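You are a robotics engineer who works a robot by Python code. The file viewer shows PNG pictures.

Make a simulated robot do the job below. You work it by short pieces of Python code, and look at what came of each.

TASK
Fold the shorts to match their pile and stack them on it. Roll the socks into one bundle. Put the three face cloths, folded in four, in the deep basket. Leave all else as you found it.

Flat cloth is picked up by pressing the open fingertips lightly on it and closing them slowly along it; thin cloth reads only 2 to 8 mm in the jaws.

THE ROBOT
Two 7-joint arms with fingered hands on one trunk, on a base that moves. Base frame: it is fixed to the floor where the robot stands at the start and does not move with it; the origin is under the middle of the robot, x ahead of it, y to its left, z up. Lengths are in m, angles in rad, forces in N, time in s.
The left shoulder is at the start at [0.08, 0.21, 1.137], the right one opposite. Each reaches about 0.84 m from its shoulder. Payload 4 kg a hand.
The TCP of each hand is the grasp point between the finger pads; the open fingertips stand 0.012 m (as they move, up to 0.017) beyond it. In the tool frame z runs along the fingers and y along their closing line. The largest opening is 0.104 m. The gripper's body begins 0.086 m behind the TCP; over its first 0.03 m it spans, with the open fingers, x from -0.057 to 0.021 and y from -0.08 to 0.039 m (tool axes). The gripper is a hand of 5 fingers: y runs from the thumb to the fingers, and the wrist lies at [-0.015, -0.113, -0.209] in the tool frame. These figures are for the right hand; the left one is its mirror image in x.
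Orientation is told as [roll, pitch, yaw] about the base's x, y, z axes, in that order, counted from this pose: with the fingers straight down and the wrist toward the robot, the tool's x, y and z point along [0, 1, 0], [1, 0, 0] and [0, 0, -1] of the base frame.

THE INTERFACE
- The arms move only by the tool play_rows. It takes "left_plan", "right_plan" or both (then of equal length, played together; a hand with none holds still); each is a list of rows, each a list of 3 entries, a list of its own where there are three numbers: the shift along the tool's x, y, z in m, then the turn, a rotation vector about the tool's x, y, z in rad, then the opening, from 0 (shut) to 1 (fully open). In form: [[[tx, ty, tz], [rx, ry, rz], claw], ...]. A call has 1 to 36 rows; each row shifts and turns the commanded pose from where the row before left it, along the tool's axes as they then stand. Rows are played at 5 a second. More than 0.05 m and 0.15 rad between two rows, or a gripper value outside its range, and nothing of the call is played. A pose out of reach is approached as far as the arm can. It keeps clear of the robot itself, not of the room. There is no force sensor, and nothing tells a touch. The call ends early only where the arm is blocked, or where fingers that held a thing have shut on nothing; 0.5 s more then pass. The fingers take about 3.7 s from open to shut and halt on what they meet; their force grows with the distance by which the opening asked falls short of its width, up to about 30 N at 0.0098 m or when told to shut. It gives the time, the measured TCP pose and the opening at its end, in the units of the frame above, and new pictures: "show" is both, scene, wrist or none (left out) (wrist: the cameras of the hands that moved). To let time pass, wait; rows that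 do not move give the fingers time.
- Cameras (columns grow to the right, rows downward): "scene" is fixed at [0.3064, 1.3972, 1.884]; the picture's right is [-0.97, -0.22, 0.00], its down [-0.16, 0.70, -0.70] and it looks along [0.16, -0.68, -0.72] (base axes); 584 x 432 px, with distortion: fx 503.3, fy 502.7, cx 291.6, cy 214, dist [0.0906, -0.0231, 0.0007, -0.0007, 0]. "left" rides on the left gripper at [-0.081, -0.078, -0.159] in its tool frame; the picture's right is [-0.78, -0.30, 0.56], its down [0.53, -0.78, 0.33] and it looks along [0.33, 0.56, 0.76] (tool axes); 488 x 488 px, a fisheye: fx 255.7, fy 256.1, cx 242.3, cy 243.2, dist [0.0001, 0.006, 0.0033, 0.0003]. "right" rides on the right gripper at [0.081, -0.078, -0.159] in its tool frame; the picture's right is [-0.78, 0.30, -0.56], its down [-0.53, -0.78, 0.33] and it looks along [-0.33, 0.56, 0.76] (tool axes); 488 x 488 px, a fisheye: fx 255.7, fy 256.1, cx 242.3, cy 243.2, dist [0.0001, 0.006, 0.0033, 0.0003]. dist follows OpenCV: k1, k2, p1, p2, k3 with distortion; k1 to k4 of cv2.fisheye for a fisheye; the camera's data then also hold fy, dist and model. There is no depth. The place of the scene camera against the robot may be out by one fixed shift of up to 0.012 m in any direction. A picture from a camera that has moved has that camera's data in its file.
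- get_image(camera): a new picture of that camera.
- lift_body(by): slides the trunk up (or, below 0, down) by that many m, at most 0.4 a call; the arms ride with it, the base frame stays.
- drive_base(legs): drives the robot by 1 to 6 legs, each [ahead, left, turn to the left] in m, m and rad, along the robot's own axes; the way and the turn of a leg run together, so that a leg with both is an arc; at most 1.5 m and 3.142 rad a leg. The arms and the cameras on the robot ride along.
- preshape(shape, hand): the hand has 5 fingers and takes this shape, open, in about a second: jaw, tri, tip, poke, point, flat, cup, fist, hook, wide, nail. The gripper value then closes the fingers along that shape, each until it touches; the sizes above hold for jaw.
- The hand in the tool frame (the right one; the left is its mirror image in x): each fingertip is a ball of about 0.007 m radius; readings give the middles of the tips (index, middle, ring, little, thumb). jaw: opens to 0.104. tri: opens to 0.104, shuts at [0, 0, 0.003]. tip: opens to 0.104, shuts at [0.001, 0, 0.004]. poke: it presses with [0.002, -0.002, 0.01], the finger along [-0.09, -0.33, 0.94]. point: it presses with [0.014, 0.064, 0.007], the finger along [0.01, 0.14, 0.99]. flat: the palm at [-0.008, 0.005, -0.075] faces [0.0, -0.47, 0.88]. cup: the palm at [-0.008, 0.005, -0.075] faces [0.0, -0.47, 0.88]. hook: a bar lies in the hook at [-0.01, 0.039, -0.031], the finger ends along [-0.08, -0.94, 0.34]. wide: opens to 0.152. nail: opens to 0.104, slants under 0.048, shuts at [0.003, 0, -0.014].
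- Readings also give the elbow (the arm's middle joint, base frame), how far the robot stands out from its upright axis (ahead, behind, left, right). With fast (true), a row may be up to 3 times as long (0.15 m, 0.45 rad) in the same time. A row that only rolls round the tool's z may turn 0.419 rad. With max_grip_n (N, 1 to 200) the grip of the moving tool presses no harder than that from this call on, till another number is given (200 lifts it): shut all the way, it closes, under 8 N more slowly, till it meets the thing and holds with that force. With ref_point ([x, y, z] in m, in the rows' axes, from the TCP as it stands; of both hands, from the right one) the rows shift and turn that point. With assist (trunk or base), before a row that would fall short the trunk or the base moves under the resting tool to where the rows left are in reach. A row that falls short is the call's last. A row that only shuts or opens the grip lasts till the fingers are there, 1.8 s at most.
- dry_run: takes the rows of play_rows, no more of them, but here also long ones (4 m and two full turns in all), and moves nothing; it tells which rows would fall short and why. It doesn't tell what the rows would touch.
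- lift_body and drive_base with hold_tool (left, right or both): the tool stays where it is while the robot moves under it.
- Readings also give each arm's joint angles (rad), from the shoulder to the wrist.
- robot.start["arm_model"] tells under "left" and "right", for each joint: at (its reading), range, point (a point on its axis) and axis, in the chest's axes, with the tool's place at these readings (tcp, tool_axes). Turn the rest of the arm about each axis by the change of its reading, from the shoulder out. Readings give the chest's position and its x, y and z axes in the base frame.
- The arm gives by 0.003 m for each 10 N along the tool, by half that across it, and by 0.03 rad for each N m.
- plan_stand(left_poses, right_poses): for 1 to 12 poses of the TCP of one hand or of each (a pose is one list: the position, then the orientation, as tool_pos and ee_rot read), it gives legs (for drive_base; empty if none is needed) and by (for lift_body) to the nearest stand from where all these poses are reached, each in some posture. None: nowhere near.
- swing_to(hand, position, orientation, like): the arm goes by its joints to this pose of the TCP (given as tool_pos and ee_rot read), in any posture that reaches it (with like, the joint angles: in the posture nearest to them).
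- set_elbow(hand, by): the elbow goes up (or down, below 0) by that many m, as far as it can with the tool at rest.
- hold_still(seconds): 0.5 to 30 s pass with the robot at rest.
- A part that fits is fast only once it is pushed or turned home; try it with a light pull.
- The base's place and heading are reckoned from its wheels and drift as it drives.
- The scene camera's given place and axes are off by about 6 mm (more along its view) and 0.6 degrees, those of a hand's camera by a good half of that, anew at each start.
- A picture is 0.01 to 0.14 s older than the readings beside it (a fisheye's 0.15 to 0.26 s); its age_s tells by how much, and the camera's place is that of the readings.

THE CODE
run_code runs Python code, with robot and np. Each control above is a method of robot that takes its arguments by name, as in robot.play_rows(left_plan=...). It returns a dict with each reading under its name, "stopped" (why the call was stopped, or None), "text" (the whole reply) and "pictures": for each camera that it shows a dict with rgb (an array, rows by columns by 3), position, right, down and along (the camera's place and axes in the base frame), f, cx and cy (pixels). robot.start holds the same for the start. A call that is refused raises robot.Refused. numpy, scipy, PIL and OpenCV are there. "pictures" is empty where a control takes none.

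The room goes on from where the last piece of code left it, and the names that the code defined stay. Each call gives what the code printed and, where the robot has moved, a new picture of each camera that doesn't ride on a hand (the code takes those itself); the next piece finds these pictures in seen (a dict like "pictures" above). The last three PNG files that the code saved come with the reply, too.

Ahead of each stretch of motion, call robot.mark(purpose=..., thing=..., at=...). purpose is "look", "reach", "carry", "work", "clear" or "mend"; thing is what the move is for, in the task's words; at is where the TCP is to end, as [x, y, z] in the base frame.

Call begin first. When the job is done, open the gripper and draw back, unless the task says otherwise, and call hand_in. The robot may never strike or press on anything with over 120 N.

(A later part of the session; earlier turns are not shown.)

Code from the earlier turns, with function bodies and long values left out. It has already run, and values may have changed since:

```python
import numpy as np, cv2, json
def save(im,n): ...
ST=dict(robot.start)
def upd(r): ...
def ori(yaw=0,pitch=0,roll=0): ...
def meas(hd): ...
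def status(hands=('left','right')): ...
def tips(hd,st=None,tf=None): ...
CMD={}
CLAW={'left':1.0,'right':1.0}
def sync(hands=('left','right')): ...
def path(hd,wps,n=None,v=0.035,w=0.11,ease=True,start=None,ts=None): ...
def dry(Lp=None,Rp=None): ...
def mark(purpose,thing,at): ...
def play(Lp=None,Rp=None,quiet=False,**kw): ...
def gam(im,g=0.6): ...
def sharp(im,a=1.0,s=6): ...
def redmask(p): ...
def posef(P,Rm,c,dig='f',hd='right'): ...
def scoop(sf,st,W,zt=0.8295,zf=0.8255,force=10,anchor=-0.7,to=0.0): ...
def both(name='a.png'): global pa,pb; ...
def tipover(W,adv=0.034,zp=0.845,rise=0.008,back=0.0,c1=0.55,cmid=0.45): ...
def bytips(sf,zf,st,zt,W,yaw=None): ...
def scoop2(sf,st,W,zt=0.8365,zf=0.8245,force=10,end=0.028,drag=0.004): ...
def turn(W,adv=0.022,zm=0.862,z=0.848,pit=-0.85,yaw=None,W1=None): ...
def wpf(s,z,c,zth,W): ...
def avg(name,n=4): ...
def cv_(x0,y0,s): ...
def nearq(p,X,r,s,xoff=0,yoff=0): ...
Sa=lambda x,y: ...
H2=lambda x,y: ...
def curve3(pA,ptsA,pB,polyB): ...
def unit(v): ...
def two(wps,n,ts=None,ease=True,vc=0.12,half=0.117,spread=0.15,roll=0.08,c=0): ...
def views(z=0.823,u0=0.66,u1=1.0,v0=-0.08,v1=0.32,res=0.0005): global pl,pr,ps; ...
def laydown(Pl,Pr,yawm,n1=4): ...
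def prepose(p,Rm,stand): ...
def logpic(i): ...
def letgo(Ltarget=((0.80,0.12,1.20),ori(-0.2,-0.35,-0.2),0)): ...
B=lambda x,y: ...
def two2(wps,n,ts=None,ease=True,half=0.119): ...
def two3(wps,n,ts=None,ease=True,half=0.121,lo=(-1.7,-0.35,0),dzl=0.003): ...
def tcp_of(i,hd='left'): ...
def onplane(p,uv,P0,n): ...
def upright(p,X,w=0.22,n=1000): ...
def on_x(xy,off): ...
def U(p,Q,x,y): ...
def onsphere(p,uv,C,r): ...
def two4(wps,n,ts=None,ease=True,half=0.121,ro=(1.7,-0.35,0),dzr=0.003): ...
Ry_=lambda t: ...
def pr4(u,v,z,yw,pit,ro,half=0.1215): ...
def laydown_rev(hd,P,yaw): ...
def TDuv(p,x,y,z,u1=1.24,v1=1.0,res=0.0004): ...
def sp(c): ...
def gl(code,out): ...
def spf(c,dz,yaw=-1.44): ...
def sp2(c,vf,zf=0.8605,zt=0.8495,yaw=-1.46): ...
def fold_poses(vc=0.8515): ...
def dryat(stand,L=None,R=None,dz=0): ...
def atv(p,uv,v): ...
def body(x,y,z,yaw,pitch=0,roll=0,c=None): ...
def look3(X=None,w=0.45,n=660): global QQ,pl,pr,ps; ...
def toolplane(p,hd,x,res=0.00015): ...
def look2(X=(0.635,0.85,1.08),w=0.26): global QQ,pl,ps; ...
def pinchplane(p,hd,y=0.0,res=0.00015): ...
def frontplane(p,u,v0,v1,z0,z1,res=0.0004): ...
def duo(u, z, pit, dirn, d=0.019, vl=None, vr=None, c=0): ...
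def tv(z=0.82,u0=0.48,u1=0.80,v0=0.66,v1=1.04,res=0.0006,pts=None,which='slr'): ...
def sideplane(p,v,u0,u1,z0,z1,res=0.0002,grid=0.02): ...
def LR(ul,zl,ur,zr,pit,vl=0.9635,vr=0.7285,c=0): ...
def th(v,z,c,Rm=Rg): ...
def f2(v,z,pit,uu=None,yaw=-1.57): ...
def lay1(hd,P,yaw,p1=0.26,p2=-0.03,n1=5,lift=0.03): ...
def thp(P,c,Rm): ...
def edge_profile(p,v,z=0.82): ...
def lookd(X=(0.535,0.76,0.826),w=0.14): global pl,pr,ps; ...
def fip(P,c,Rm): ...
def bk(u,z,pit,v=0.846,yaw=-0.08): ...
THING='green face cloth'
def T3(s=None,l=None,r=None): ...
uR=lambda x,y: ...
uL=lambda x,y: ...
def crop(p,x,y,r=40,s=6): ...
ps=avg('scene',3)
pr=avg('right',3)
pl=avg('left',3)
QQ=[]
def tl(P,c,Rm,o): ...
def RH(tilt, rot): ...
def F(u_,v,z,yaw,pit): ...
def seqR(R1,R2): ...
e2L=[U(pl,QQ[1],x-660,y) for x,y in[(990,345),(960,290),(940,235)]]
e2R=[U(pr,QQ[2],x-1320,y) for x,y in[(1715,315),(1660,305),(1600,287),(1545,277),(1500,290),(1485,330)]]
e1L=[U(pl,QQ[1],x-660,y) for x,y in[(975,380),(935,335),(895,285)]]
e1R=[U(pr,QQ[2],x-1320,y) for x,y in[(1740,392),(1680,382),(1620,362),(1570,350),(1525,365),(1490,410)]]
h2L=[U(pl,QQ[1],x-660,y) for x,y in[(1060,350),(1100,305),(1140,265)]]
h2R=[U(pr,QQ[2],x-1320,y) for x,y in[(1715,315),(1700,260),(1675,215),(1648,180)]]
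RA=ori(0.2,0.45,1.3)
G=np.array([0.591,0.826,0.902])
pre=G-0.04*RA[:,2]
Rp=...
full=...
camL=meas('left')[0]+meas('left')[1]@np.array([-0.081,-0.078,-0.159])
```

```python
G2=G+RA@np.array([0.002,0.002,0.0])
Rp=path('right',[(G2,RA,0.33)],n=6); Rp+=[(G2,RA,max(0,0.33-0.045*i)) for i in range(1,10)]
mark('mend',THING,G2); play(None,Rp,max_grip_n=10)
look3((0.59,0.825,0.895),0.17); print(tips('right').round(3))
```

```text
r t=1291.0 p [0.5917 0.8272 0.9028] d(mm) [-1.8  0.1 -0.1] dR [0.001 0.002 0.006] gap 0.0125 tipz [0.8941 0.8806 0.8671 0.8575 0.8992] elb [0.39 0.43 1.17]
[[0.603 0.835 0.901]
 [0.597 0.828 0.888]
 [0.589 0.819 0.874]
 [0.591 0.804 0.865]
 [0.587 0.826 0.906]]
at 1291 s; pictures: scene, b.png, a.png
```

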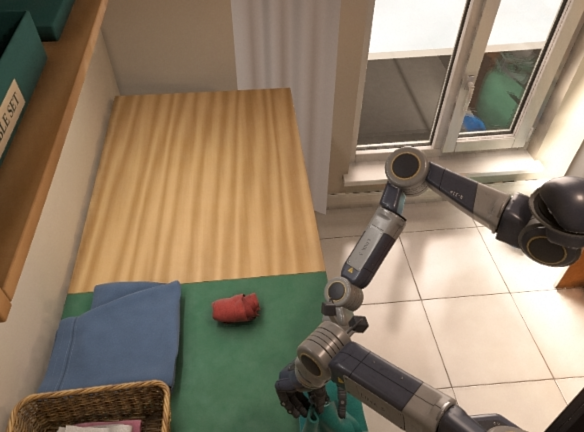

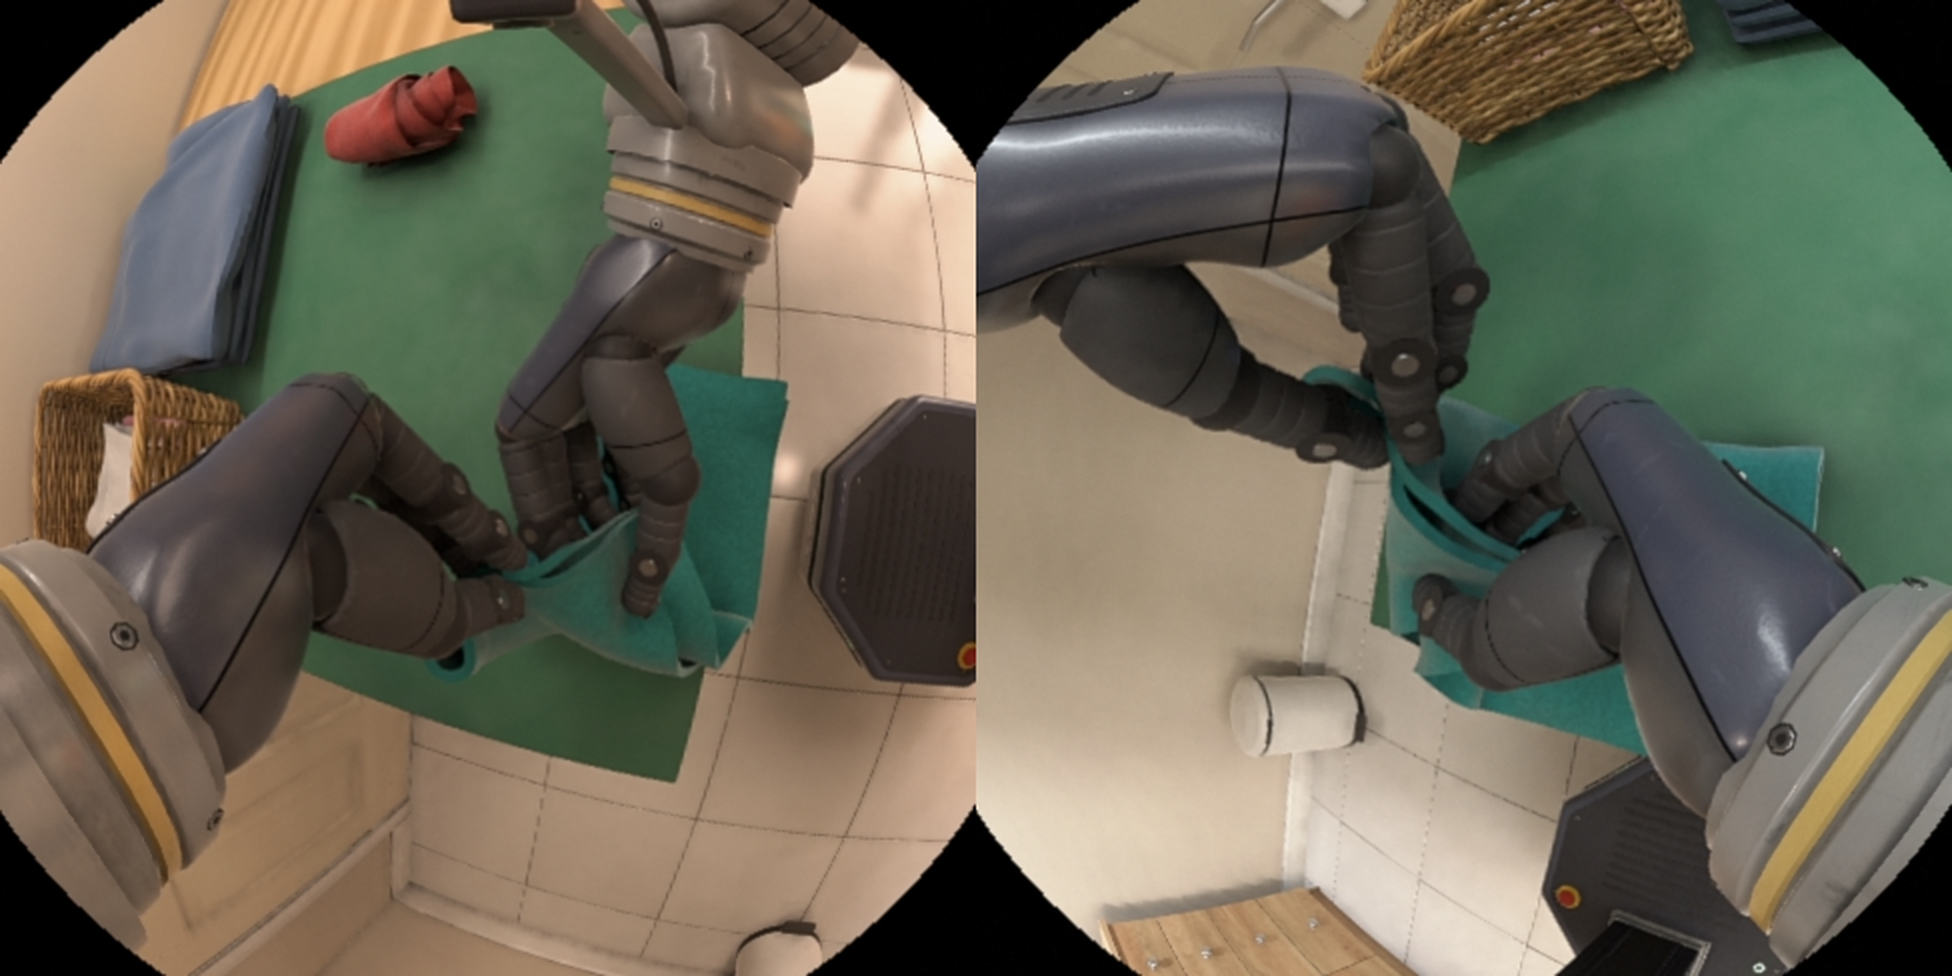

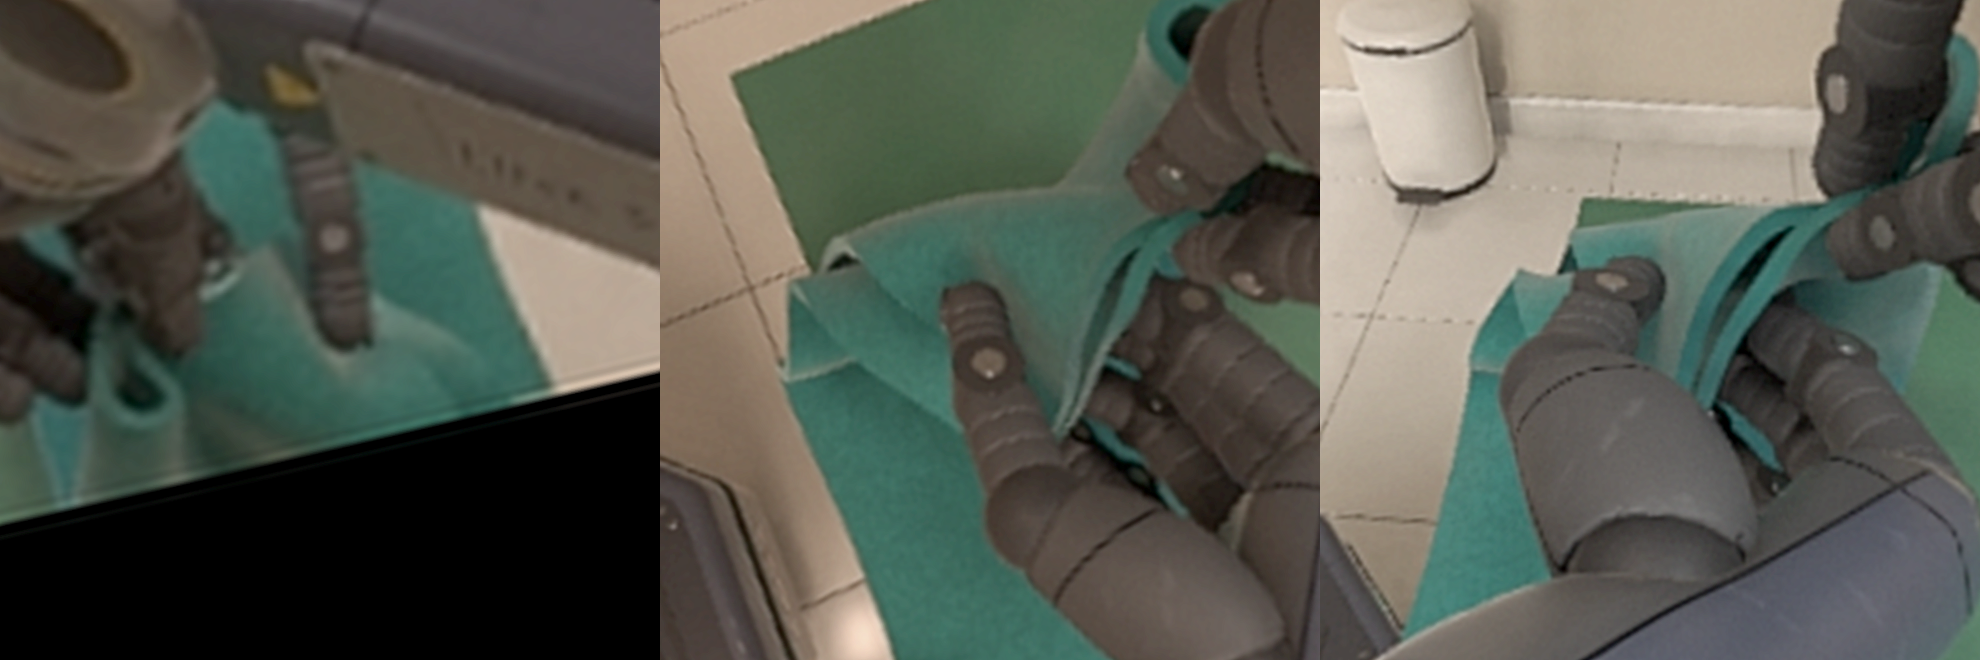

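```python
Lw=[((0.632,0.796,0.932),ori(-1.15,0.36),0),((0.626,0.762,0.904),ori(-1.42,0.3),0),((0.624,0.742,0.872),ori(-1.6,0.26),0)]
Rw=[((0.574,0.808,0.922),ori(0.02,0.55,1.22),0),((0.563,0.772,0.902),ori(-0.18,0.6,1.15),0),((0.561,0.752,0.877),ori(-0.32,0.6,1.1),0)]
Lp=path('left',Lw,n=16,ts=[0.36,0.72,1]); Rp=path('right',Rw,n=16,ts=[0.36,0.72,1])
print(np.round([np.linalg.norm(a[0]-b[0]) for a,b in zip(Lp,Rp)],3))
if dry(Lp,Rp):
    mark('work',THING,Lp[-1][0]); play(Lp,Rp); upd(robot.hold_still(seconds=0.5))
    look3((0.585,0.775,0.855),0.24); print(tips('left').round(3),tips('right').round(3))
```

```text
[0.06  0.059 0.058 0.058 0.059 0.06  0.061 0.062 0.063 0.064 0.064 0.064 0.064 0.064 0.064 0.064]
DRY: every row is in reach
l t=1294.7 p [0.6223 0.7404 0.8727] d(mm) [-1.7 -1.6  0.7] dR [-0.002  0.005 -0.001] gap 0.0 tipz [0.8615 0.8592 0.8643 0.877  0.8653] elb [0.46 1.03 1.18]
r t=1294.7 p [0.5603 0.7515 0.8759] d(mm) [-0.7 -0.5 -1.1] dR [-0.     0.01   0.005] gap 0.0086 tipz [0.8608 0.8536 0.8448 0.8373 0.8732] elb [0.32 0.38 1.18]
[[0.615 0.739 0.869]
 [0.633 0.737 0.866]
 [0.65  0.739 0.871]
 [0.665 0.734 0.884]
 [0.622 0.753 0.872]] [[0.576 0.753 0.868]
 [0.562 0.749 0.861]
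 [0.548 0.741 0.852]
 [0.541 0.726 0.844]
 [0.558 0.753 0.88 ]]
at 1295 s; pictures: scene, b.png, a.png
```

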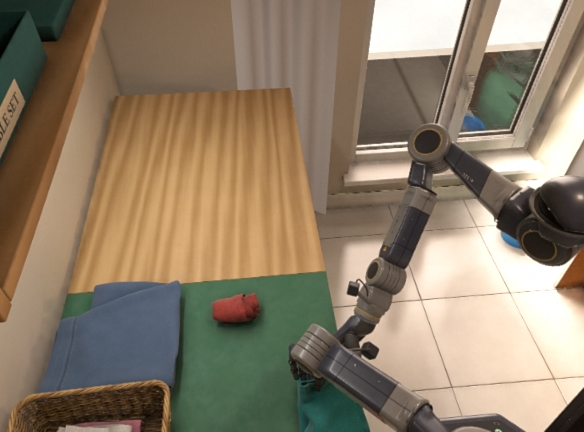

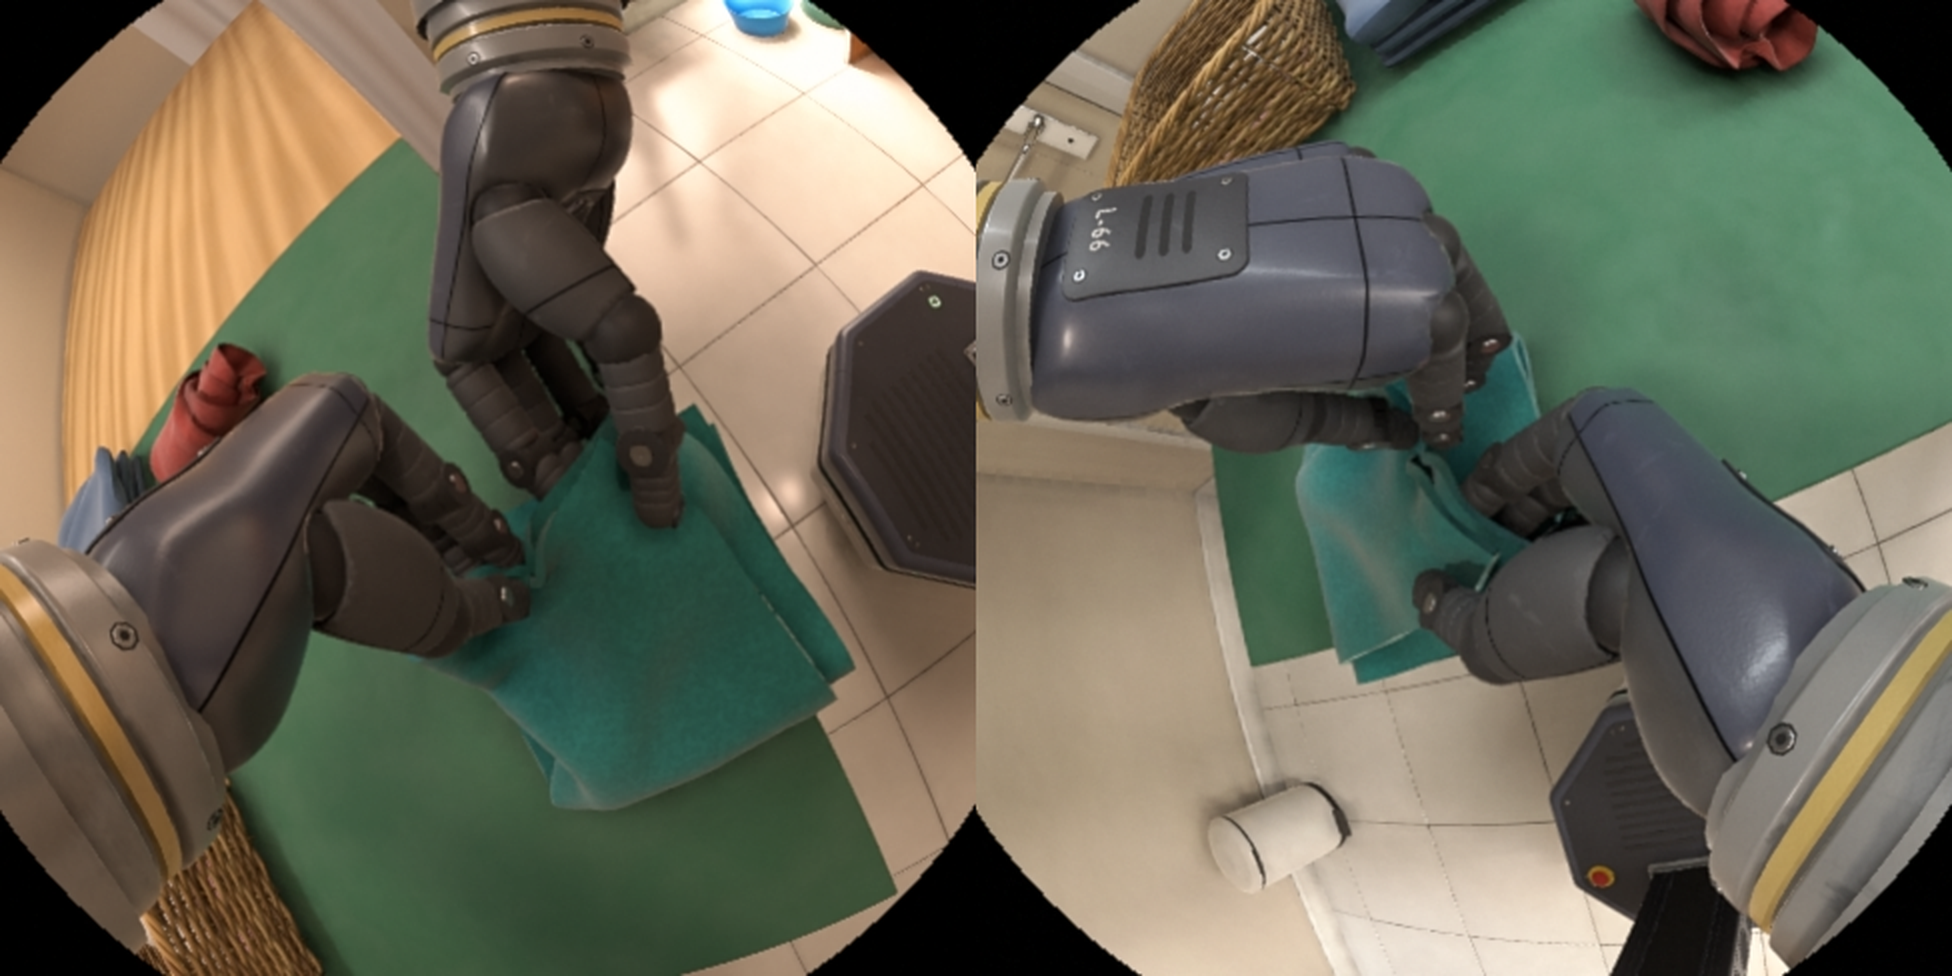

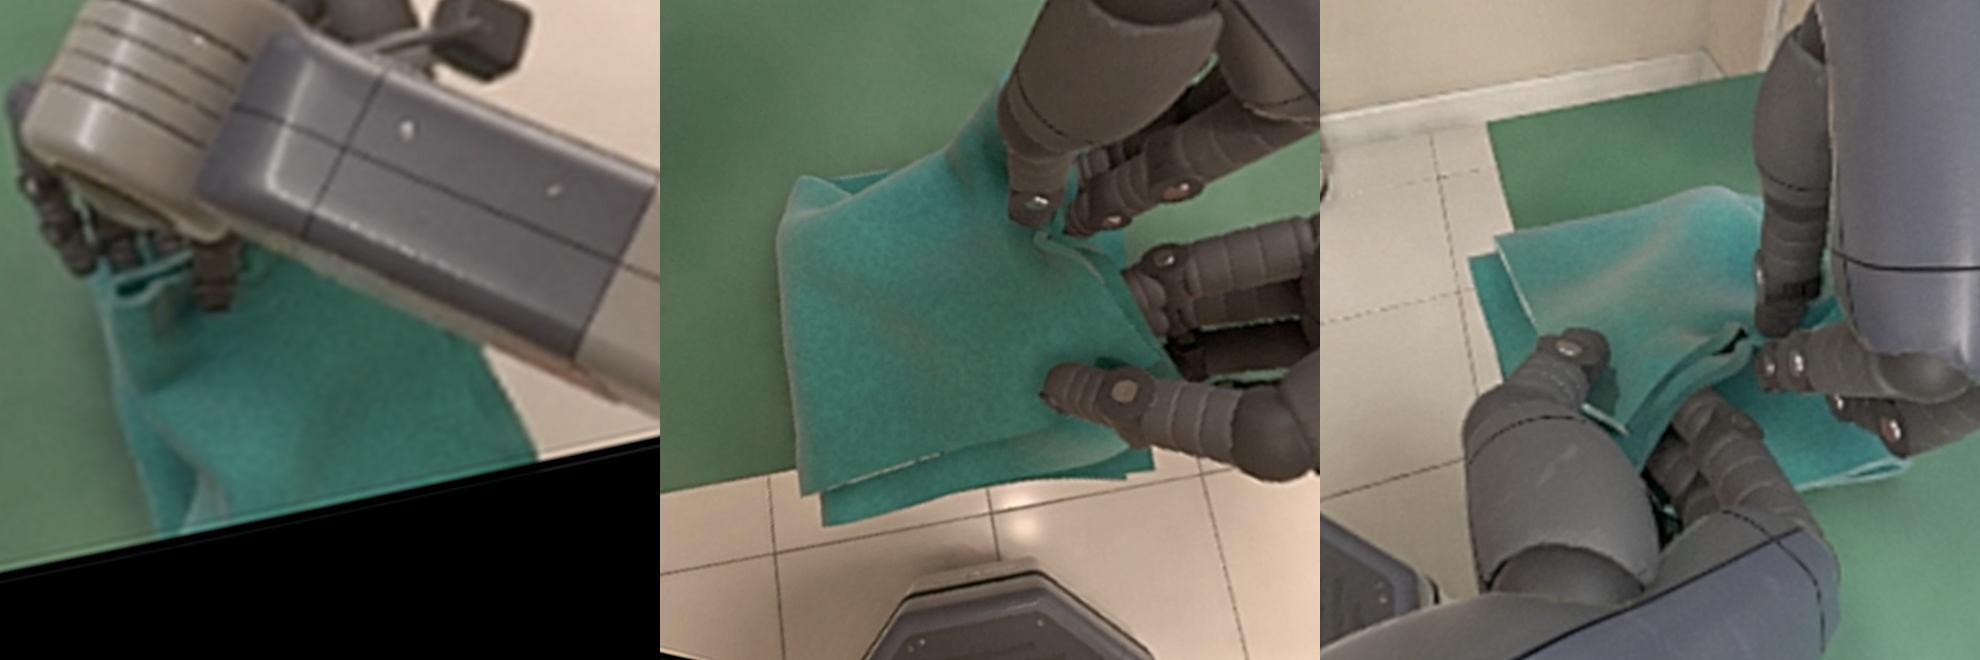

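```python
print('fold near outer',T3(None,(803,495),(1497,237)),'inner',T3(None,(823,525),(1471,257)))
yaw=-1.6; R1=ori(yaw,0.26); a=(np.array([0.624,0.738,0.861]),R1,0.0); T=a[0]+R1@np.array([0,-0.013,0.003])
S=path('left',[a],n=3)
S+=path('left',[posef(T+[0,0,0.001],ori(yaw,0.12),0.2,'t','left'),posef(T+[0,0,0.003],ori(yaw,-0.02),0.36,'t','left')],n=8,start=a,ease=False,ts=[0.5,1])
b=S[-1]; S+=path('left',[(b[0]+[0.006,0.0,0.022],b[1],0.38),(b[0]+[0.02,0.03,0.06],ori(-1.45,-0.1),0.38)],n=7,start=b)
if dry(S,None):
    mark('clear',THING,S[-1][0]); play(S,None); upd(robot.hold_still(seconds=0.5))
    look3((0.585,0.775,0.85),0.24); tv(0.845,0.50,0.70,0.68,0.90,res=0.00035)
```

```text
fold near outer (array([0.5384, 0.8515, 0.8432]), [0.0004, 0.0004]) inner (array([0.5261, 0.8465, 0.8395]), [0.0001, 0.0001])
DRY: every row is in reach
l t=1299.2 p [0.6445 0.7544 0.9283] d(mm) [ 0.9 -0.3  0.3] dR [0.004 0.    0.004] gap 0.038 tipz [0.919  0.9203 0.9242 0.9362 0.9158] elb [0.46 1.12 1.18]
at 1300 s; pictures: scene, b.png, a.png
```

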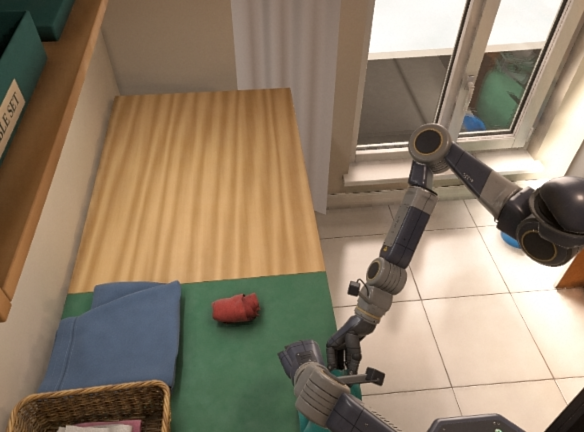

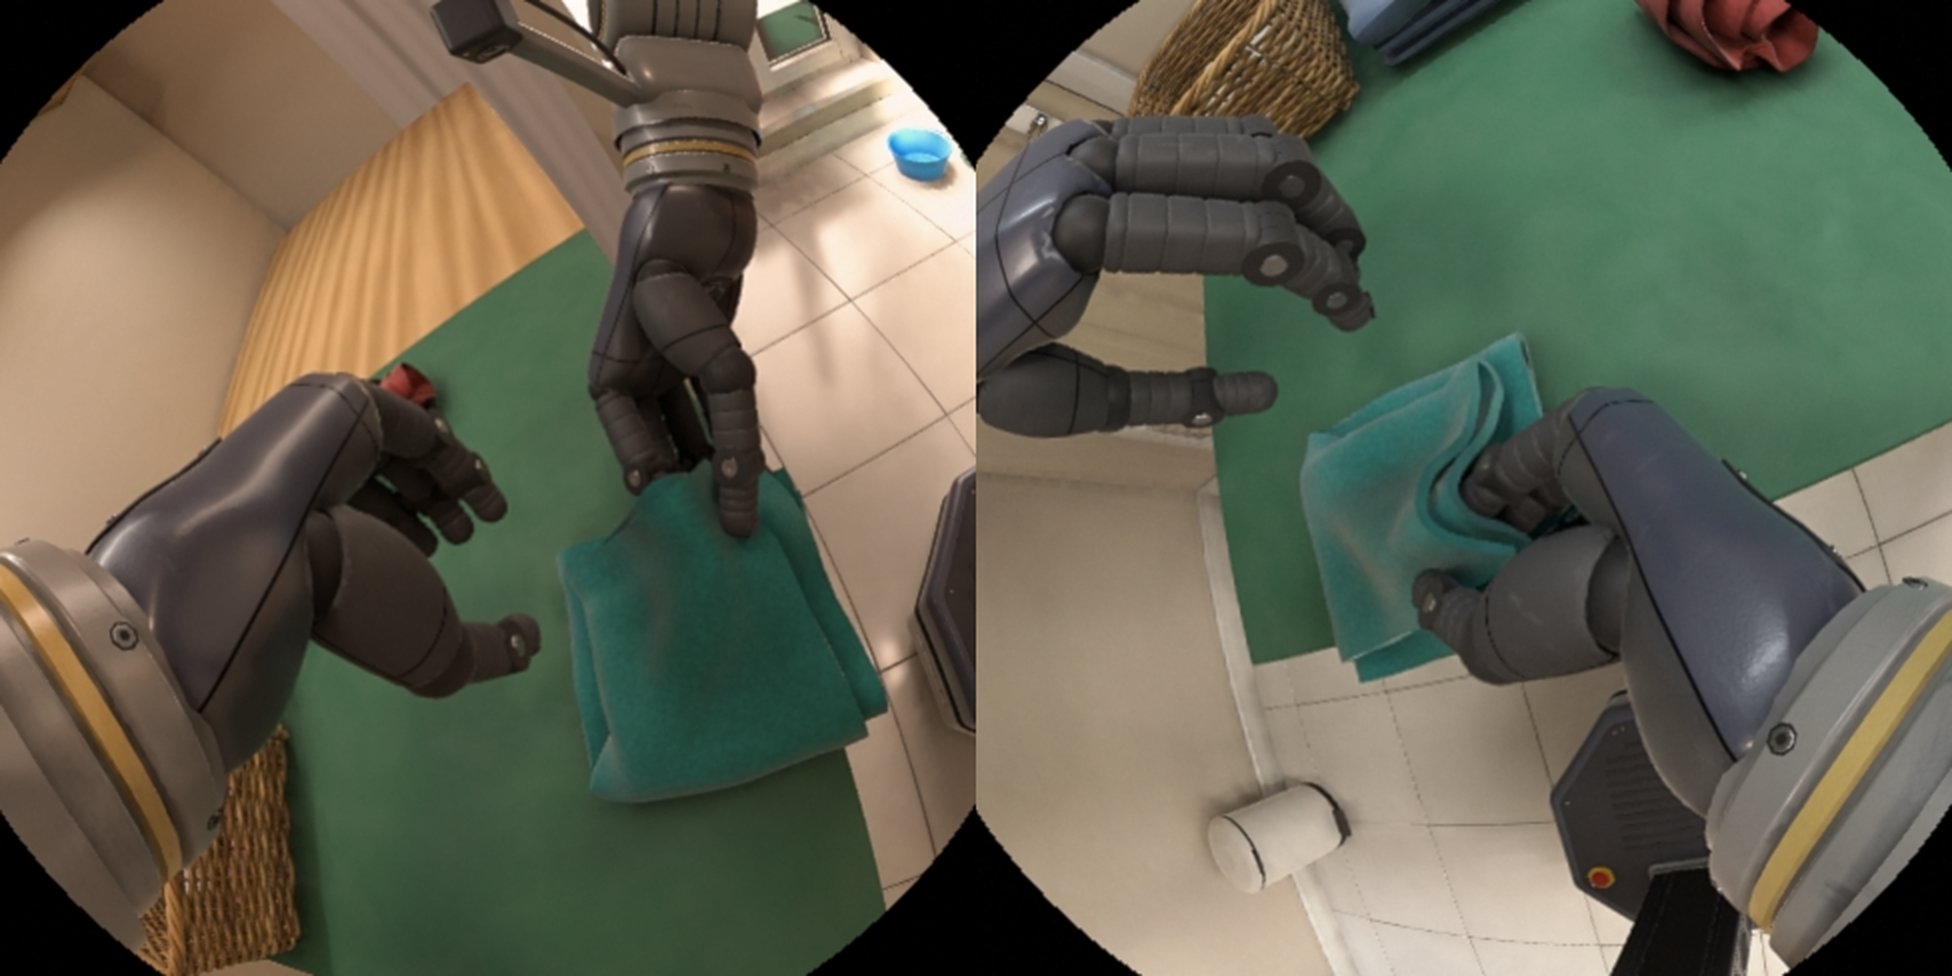

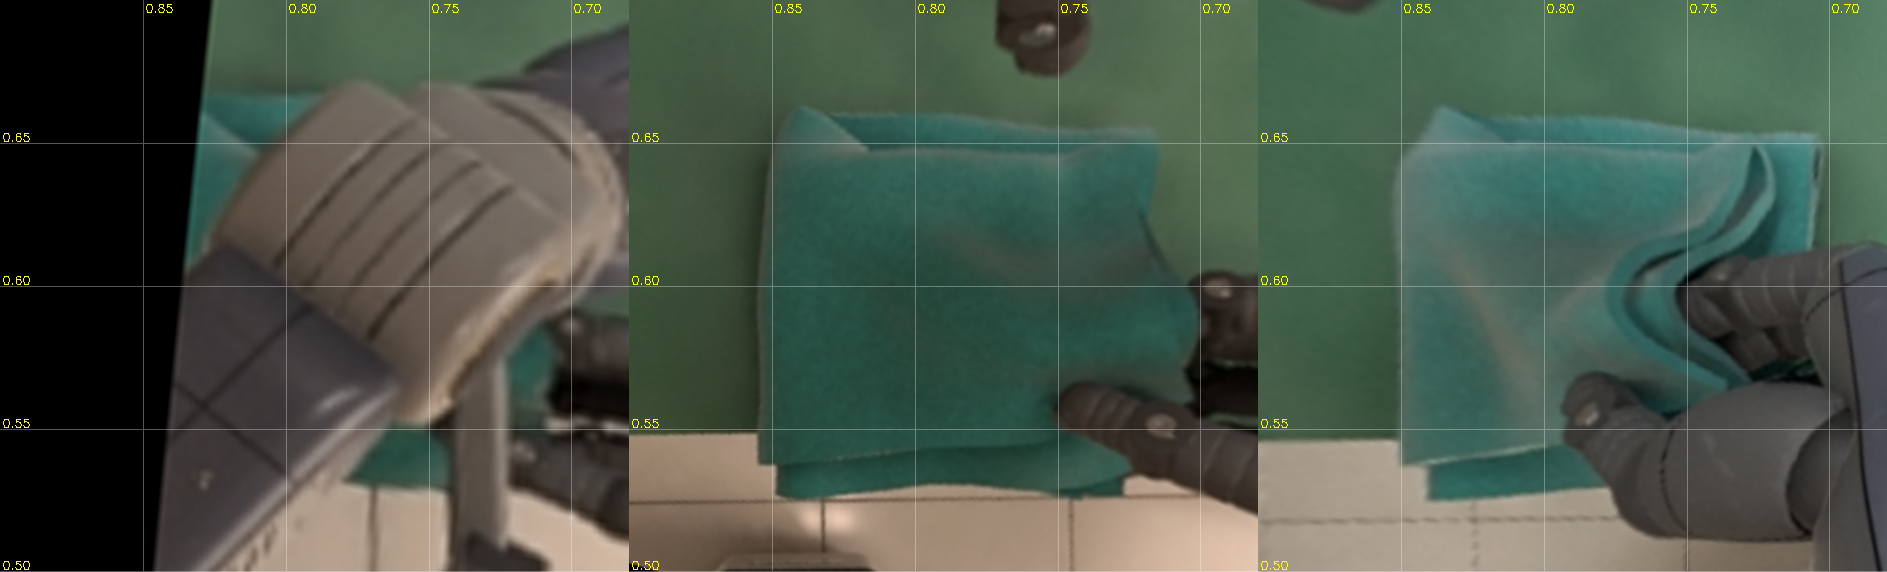

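```python
pR,RR=CMD['right']; Fp=pR+RR@np.array([0.006,0.007+0.052*0.085,0.004])
S=path('right',[posef(Fp+[-0.002,0,0],RR,0.3,'f','right')],n=6,ease=False)
b=S[-1]
S+=path('right',[(b[0]+[-0.004,-0.025,0.002],RR,0.32),(b[0]+[-0.010,-0.055,0.008],RR,0.32),((0.50,0.60,0.92),ori(0.2,0.15,0.7),0.3)],n=16,start=b,ts=[0.3,0.5,1])
if dry(None,S):
    mark('clear',THING,S[-1][0]); play(None,S); upd(robot.hold_still(seconds=0.5))
    look3((0.585,0.775,0.85),0.24); tv(0.845,0.50,0.70,0.68,0.90,res=0.00035)
```

```text
DRY: every row is in reach
r t=1305.4 p [0.4999 0.599  0.9204] d(mm) [-0.1 -1.   0.4] dR [0.002 0.005 0.004] gap 0.033 tipz [0.9109 0.9    0.8915 0.8907 0.9154] elb [0.16 0.34 1.11]
at 1306 s; pictures: scene, b.png, a.png
```

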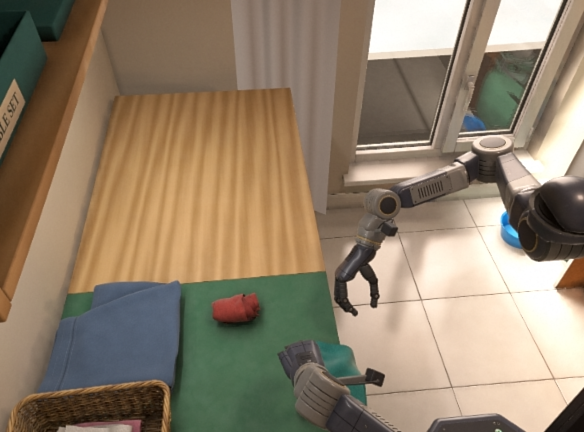

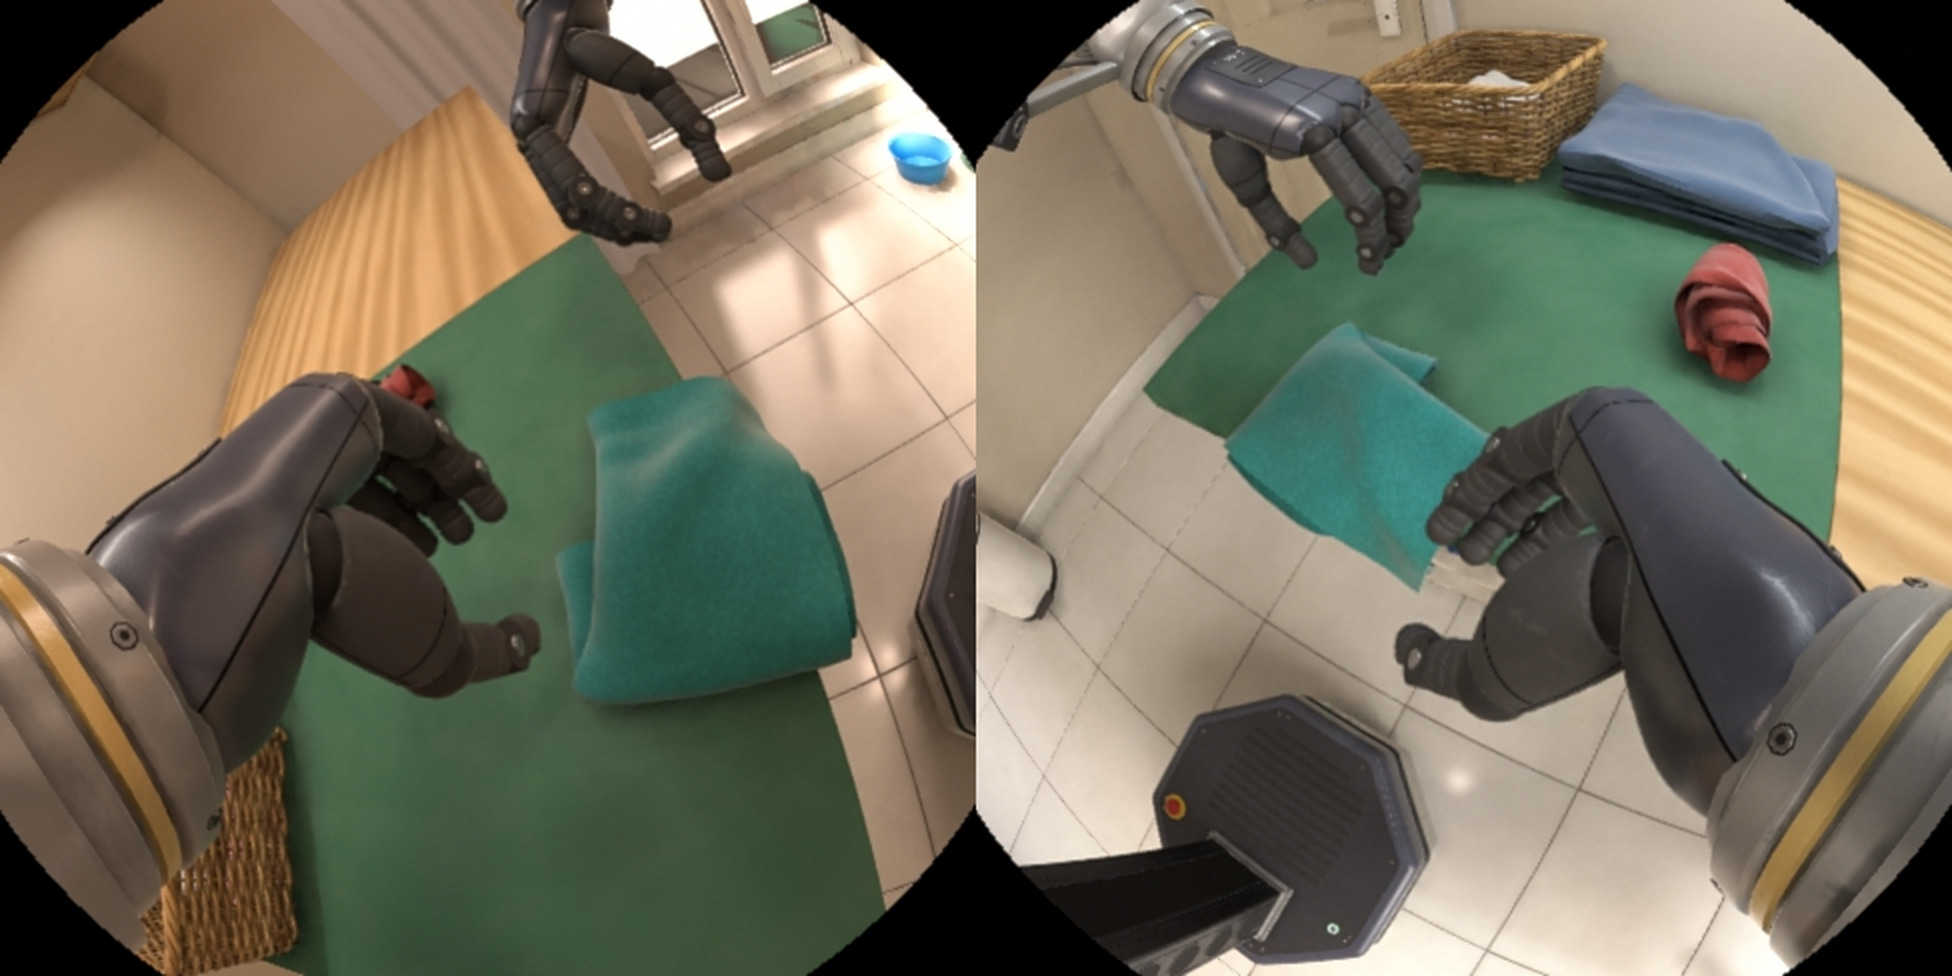

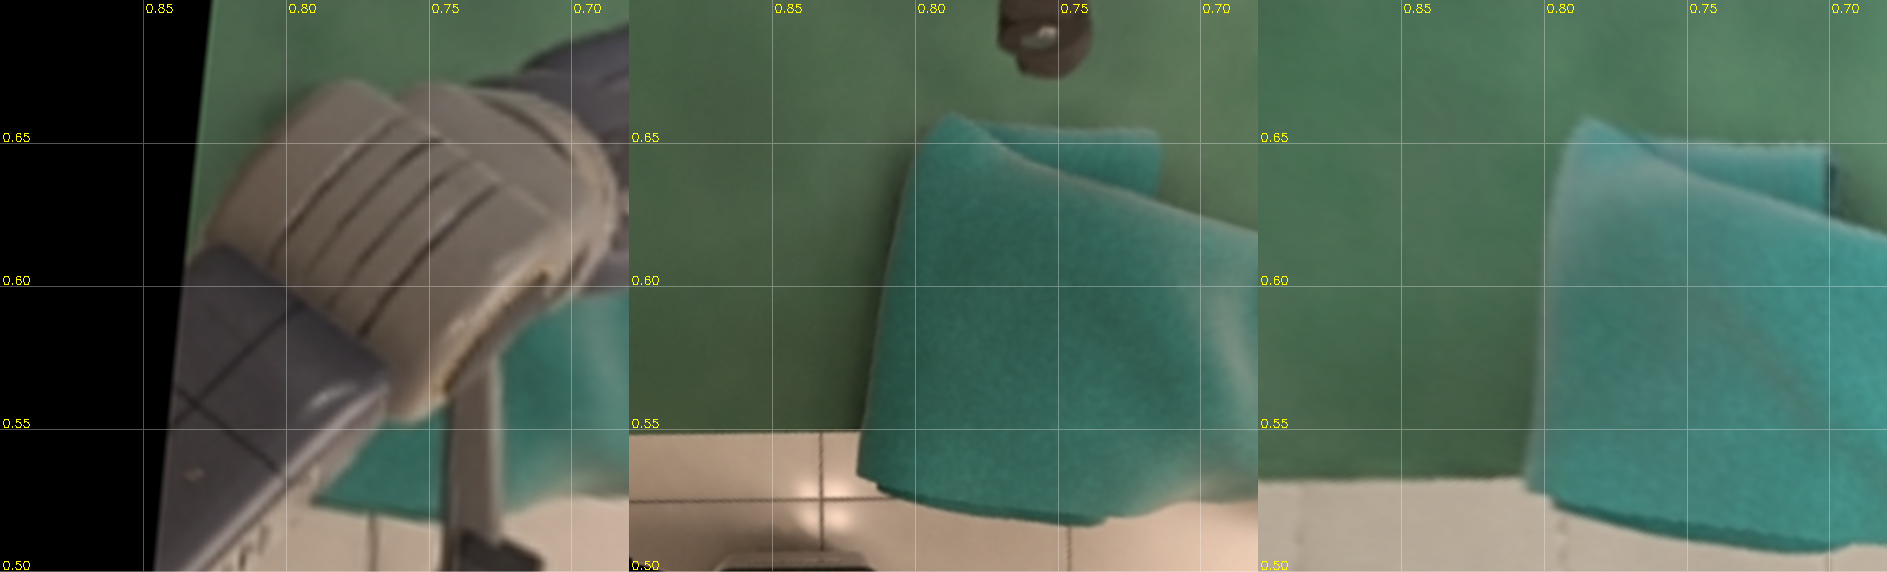

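```python
tv(0.835,0.48,0.70,0.58,0.86,res=0.00043)
X=(0.57,0.66,0.835); ims=[];QQ=[]
for p in (ps,pl,pr):
    im,Q=upright(p,X,0.18,660); ims.append(sharp(gam(im,0.65),1.2,6)); QQ.append(Q)
save(np.hstack(ims),'b.png')
```

```text
at 1306 s; pictures: a.png, b.png
```

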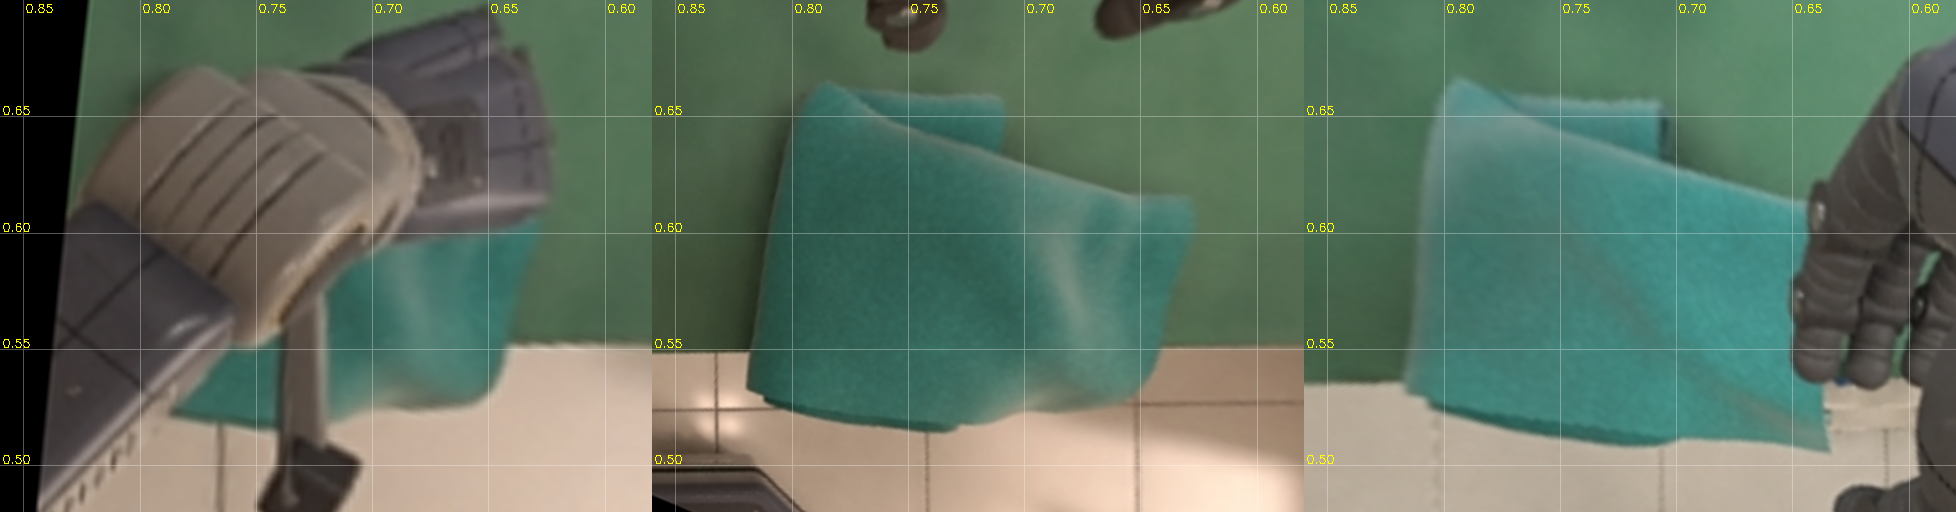

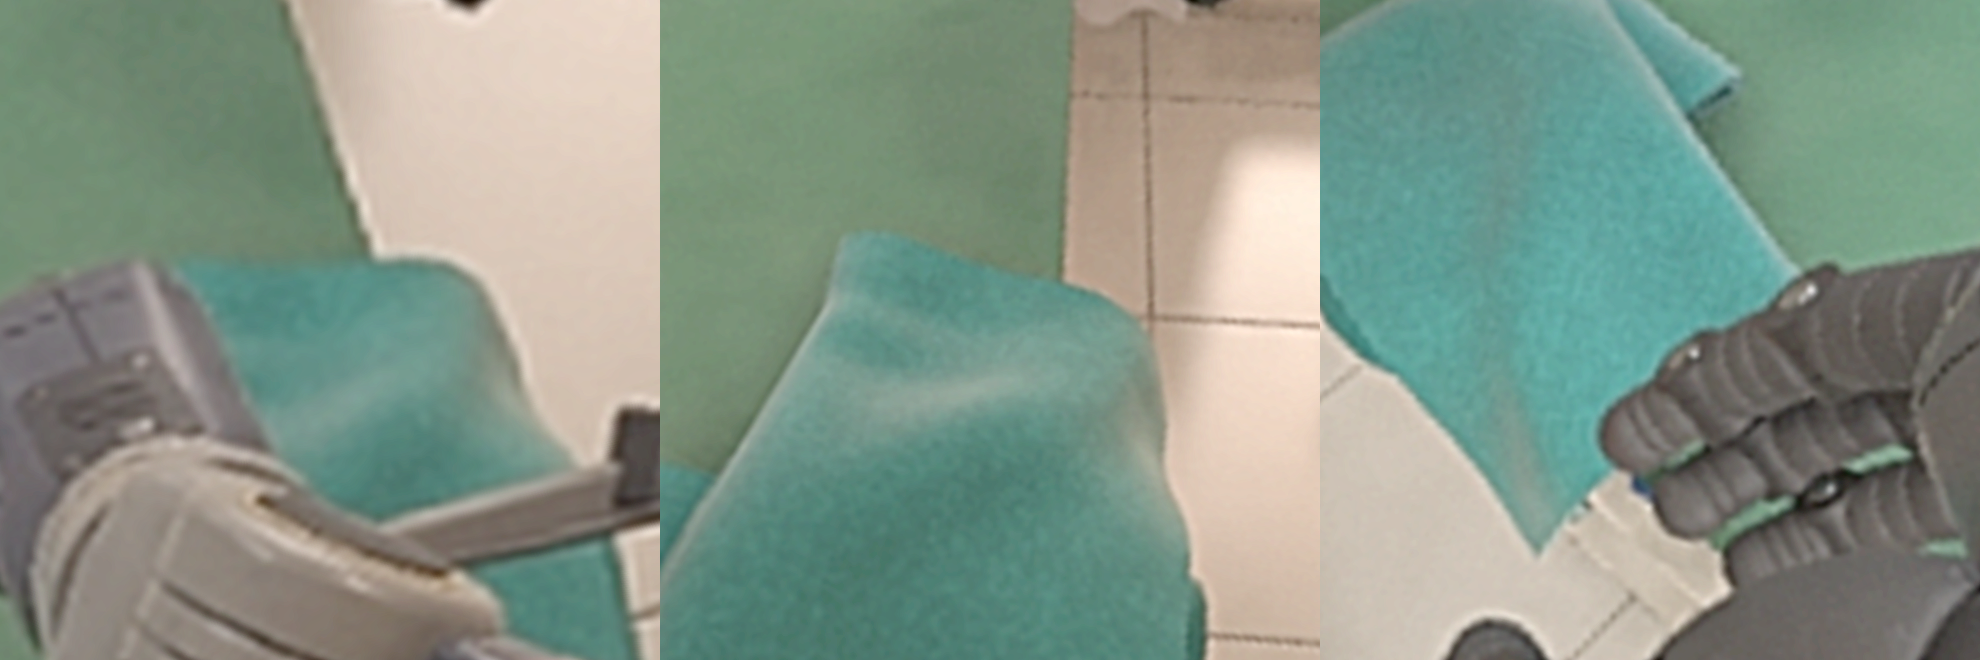

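```python
print(np.round(ST['right_joint angles'],2))
for yaw,pit in[(0.3,-0.85),(0.6,-0.85),(0.0,-0.85),(0.6,-0.7),(0.9,-0.8)]:
    R1=ori(yaw,pit)
    P=path('right',[((0.52,0.655,0.83),R1,0.5),((0.55,0.66,0.835),R1,0),((0.555,0.76,0.93),R1,0),((0.558,0.865,0.945),R1,0),((0.556,0.79,0.92),R1,0),((0.556,0.744,0.845),R1,0),((0.54,0.74,0.87),ori(yaw,pit+0.4),0.4)],n=36)
    print(yaw,pit,end=' '); dry(None,P)
R1=ori(-0.55,0.25)
dry(path('left',[((0.61,0.65,0.835),R1,0.5),((0.645,0.655,0.845),R1,0),((0.64,0.865,0.945),R1,0),((0.635,0.735,0.85),R1,0)],n=30),None)
```

```text
[ 1.55  1.34 -1.73  1.78  1.96 -0.92  0.11]
0.3 -0.85 DRY: every row is in reach
0.6 -0.85 DRY: right hand would fall short: row 14, 15 (row 14: joint 1, 5 at its end (1 is at the shoulder); short by 0.004 m and 0.087 rad; another posture of the arm reaches the last pose; with assist the robot looks for a place from which the rows are in reach)
0.0 -0.85 DRY: right hand would fall short: row 14, 15 (row 14: joint 1, 3 at its end (1 is at the shoulder); short by 0.005 m and 0.087 rad; another posture of the arm reaches the last pose; with assist the robot looks for a place from which the rows are in reach)
0.6 -0.7 DRY: every row is in reach
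0.9 -0.8 DRY: every row is in reach
DRY: every row is in reach
at 1306 s; pictures: scene
```

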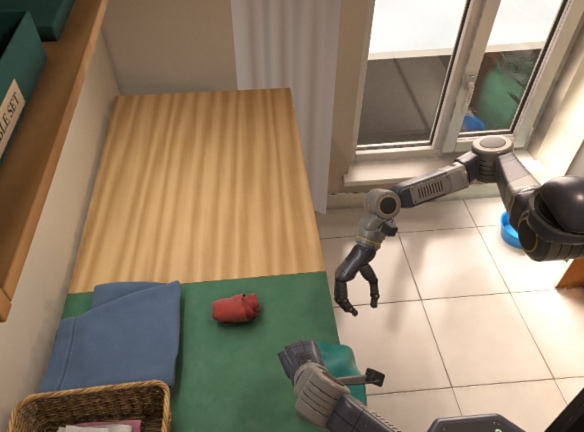

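```python
status()
look3((0.59,0.72,0.83),0.36)
```

```text
t 1306.0 stopped None base [0.0864 0.8415 0.0116 1.1767]
  left [0.6442 0.7541 0.9276] rpy [-0.002 -0.103 -1.448] gap 0.038 elbow [0.46 1.12 1.18] q [ 0.16  1.56 -1.76  1.01  2.22 -0.84 -0.88]
  right [0.5    0.5992 0.9202] rpy [0.705 0.155 0.205] gap 0.033 elbow [0.16 0.34 1.11] q [ 1.55  1.34 -1.73  1.78  1.96 -0.92  0.11]
at 1306 s; pictures: b.png, a.png
```

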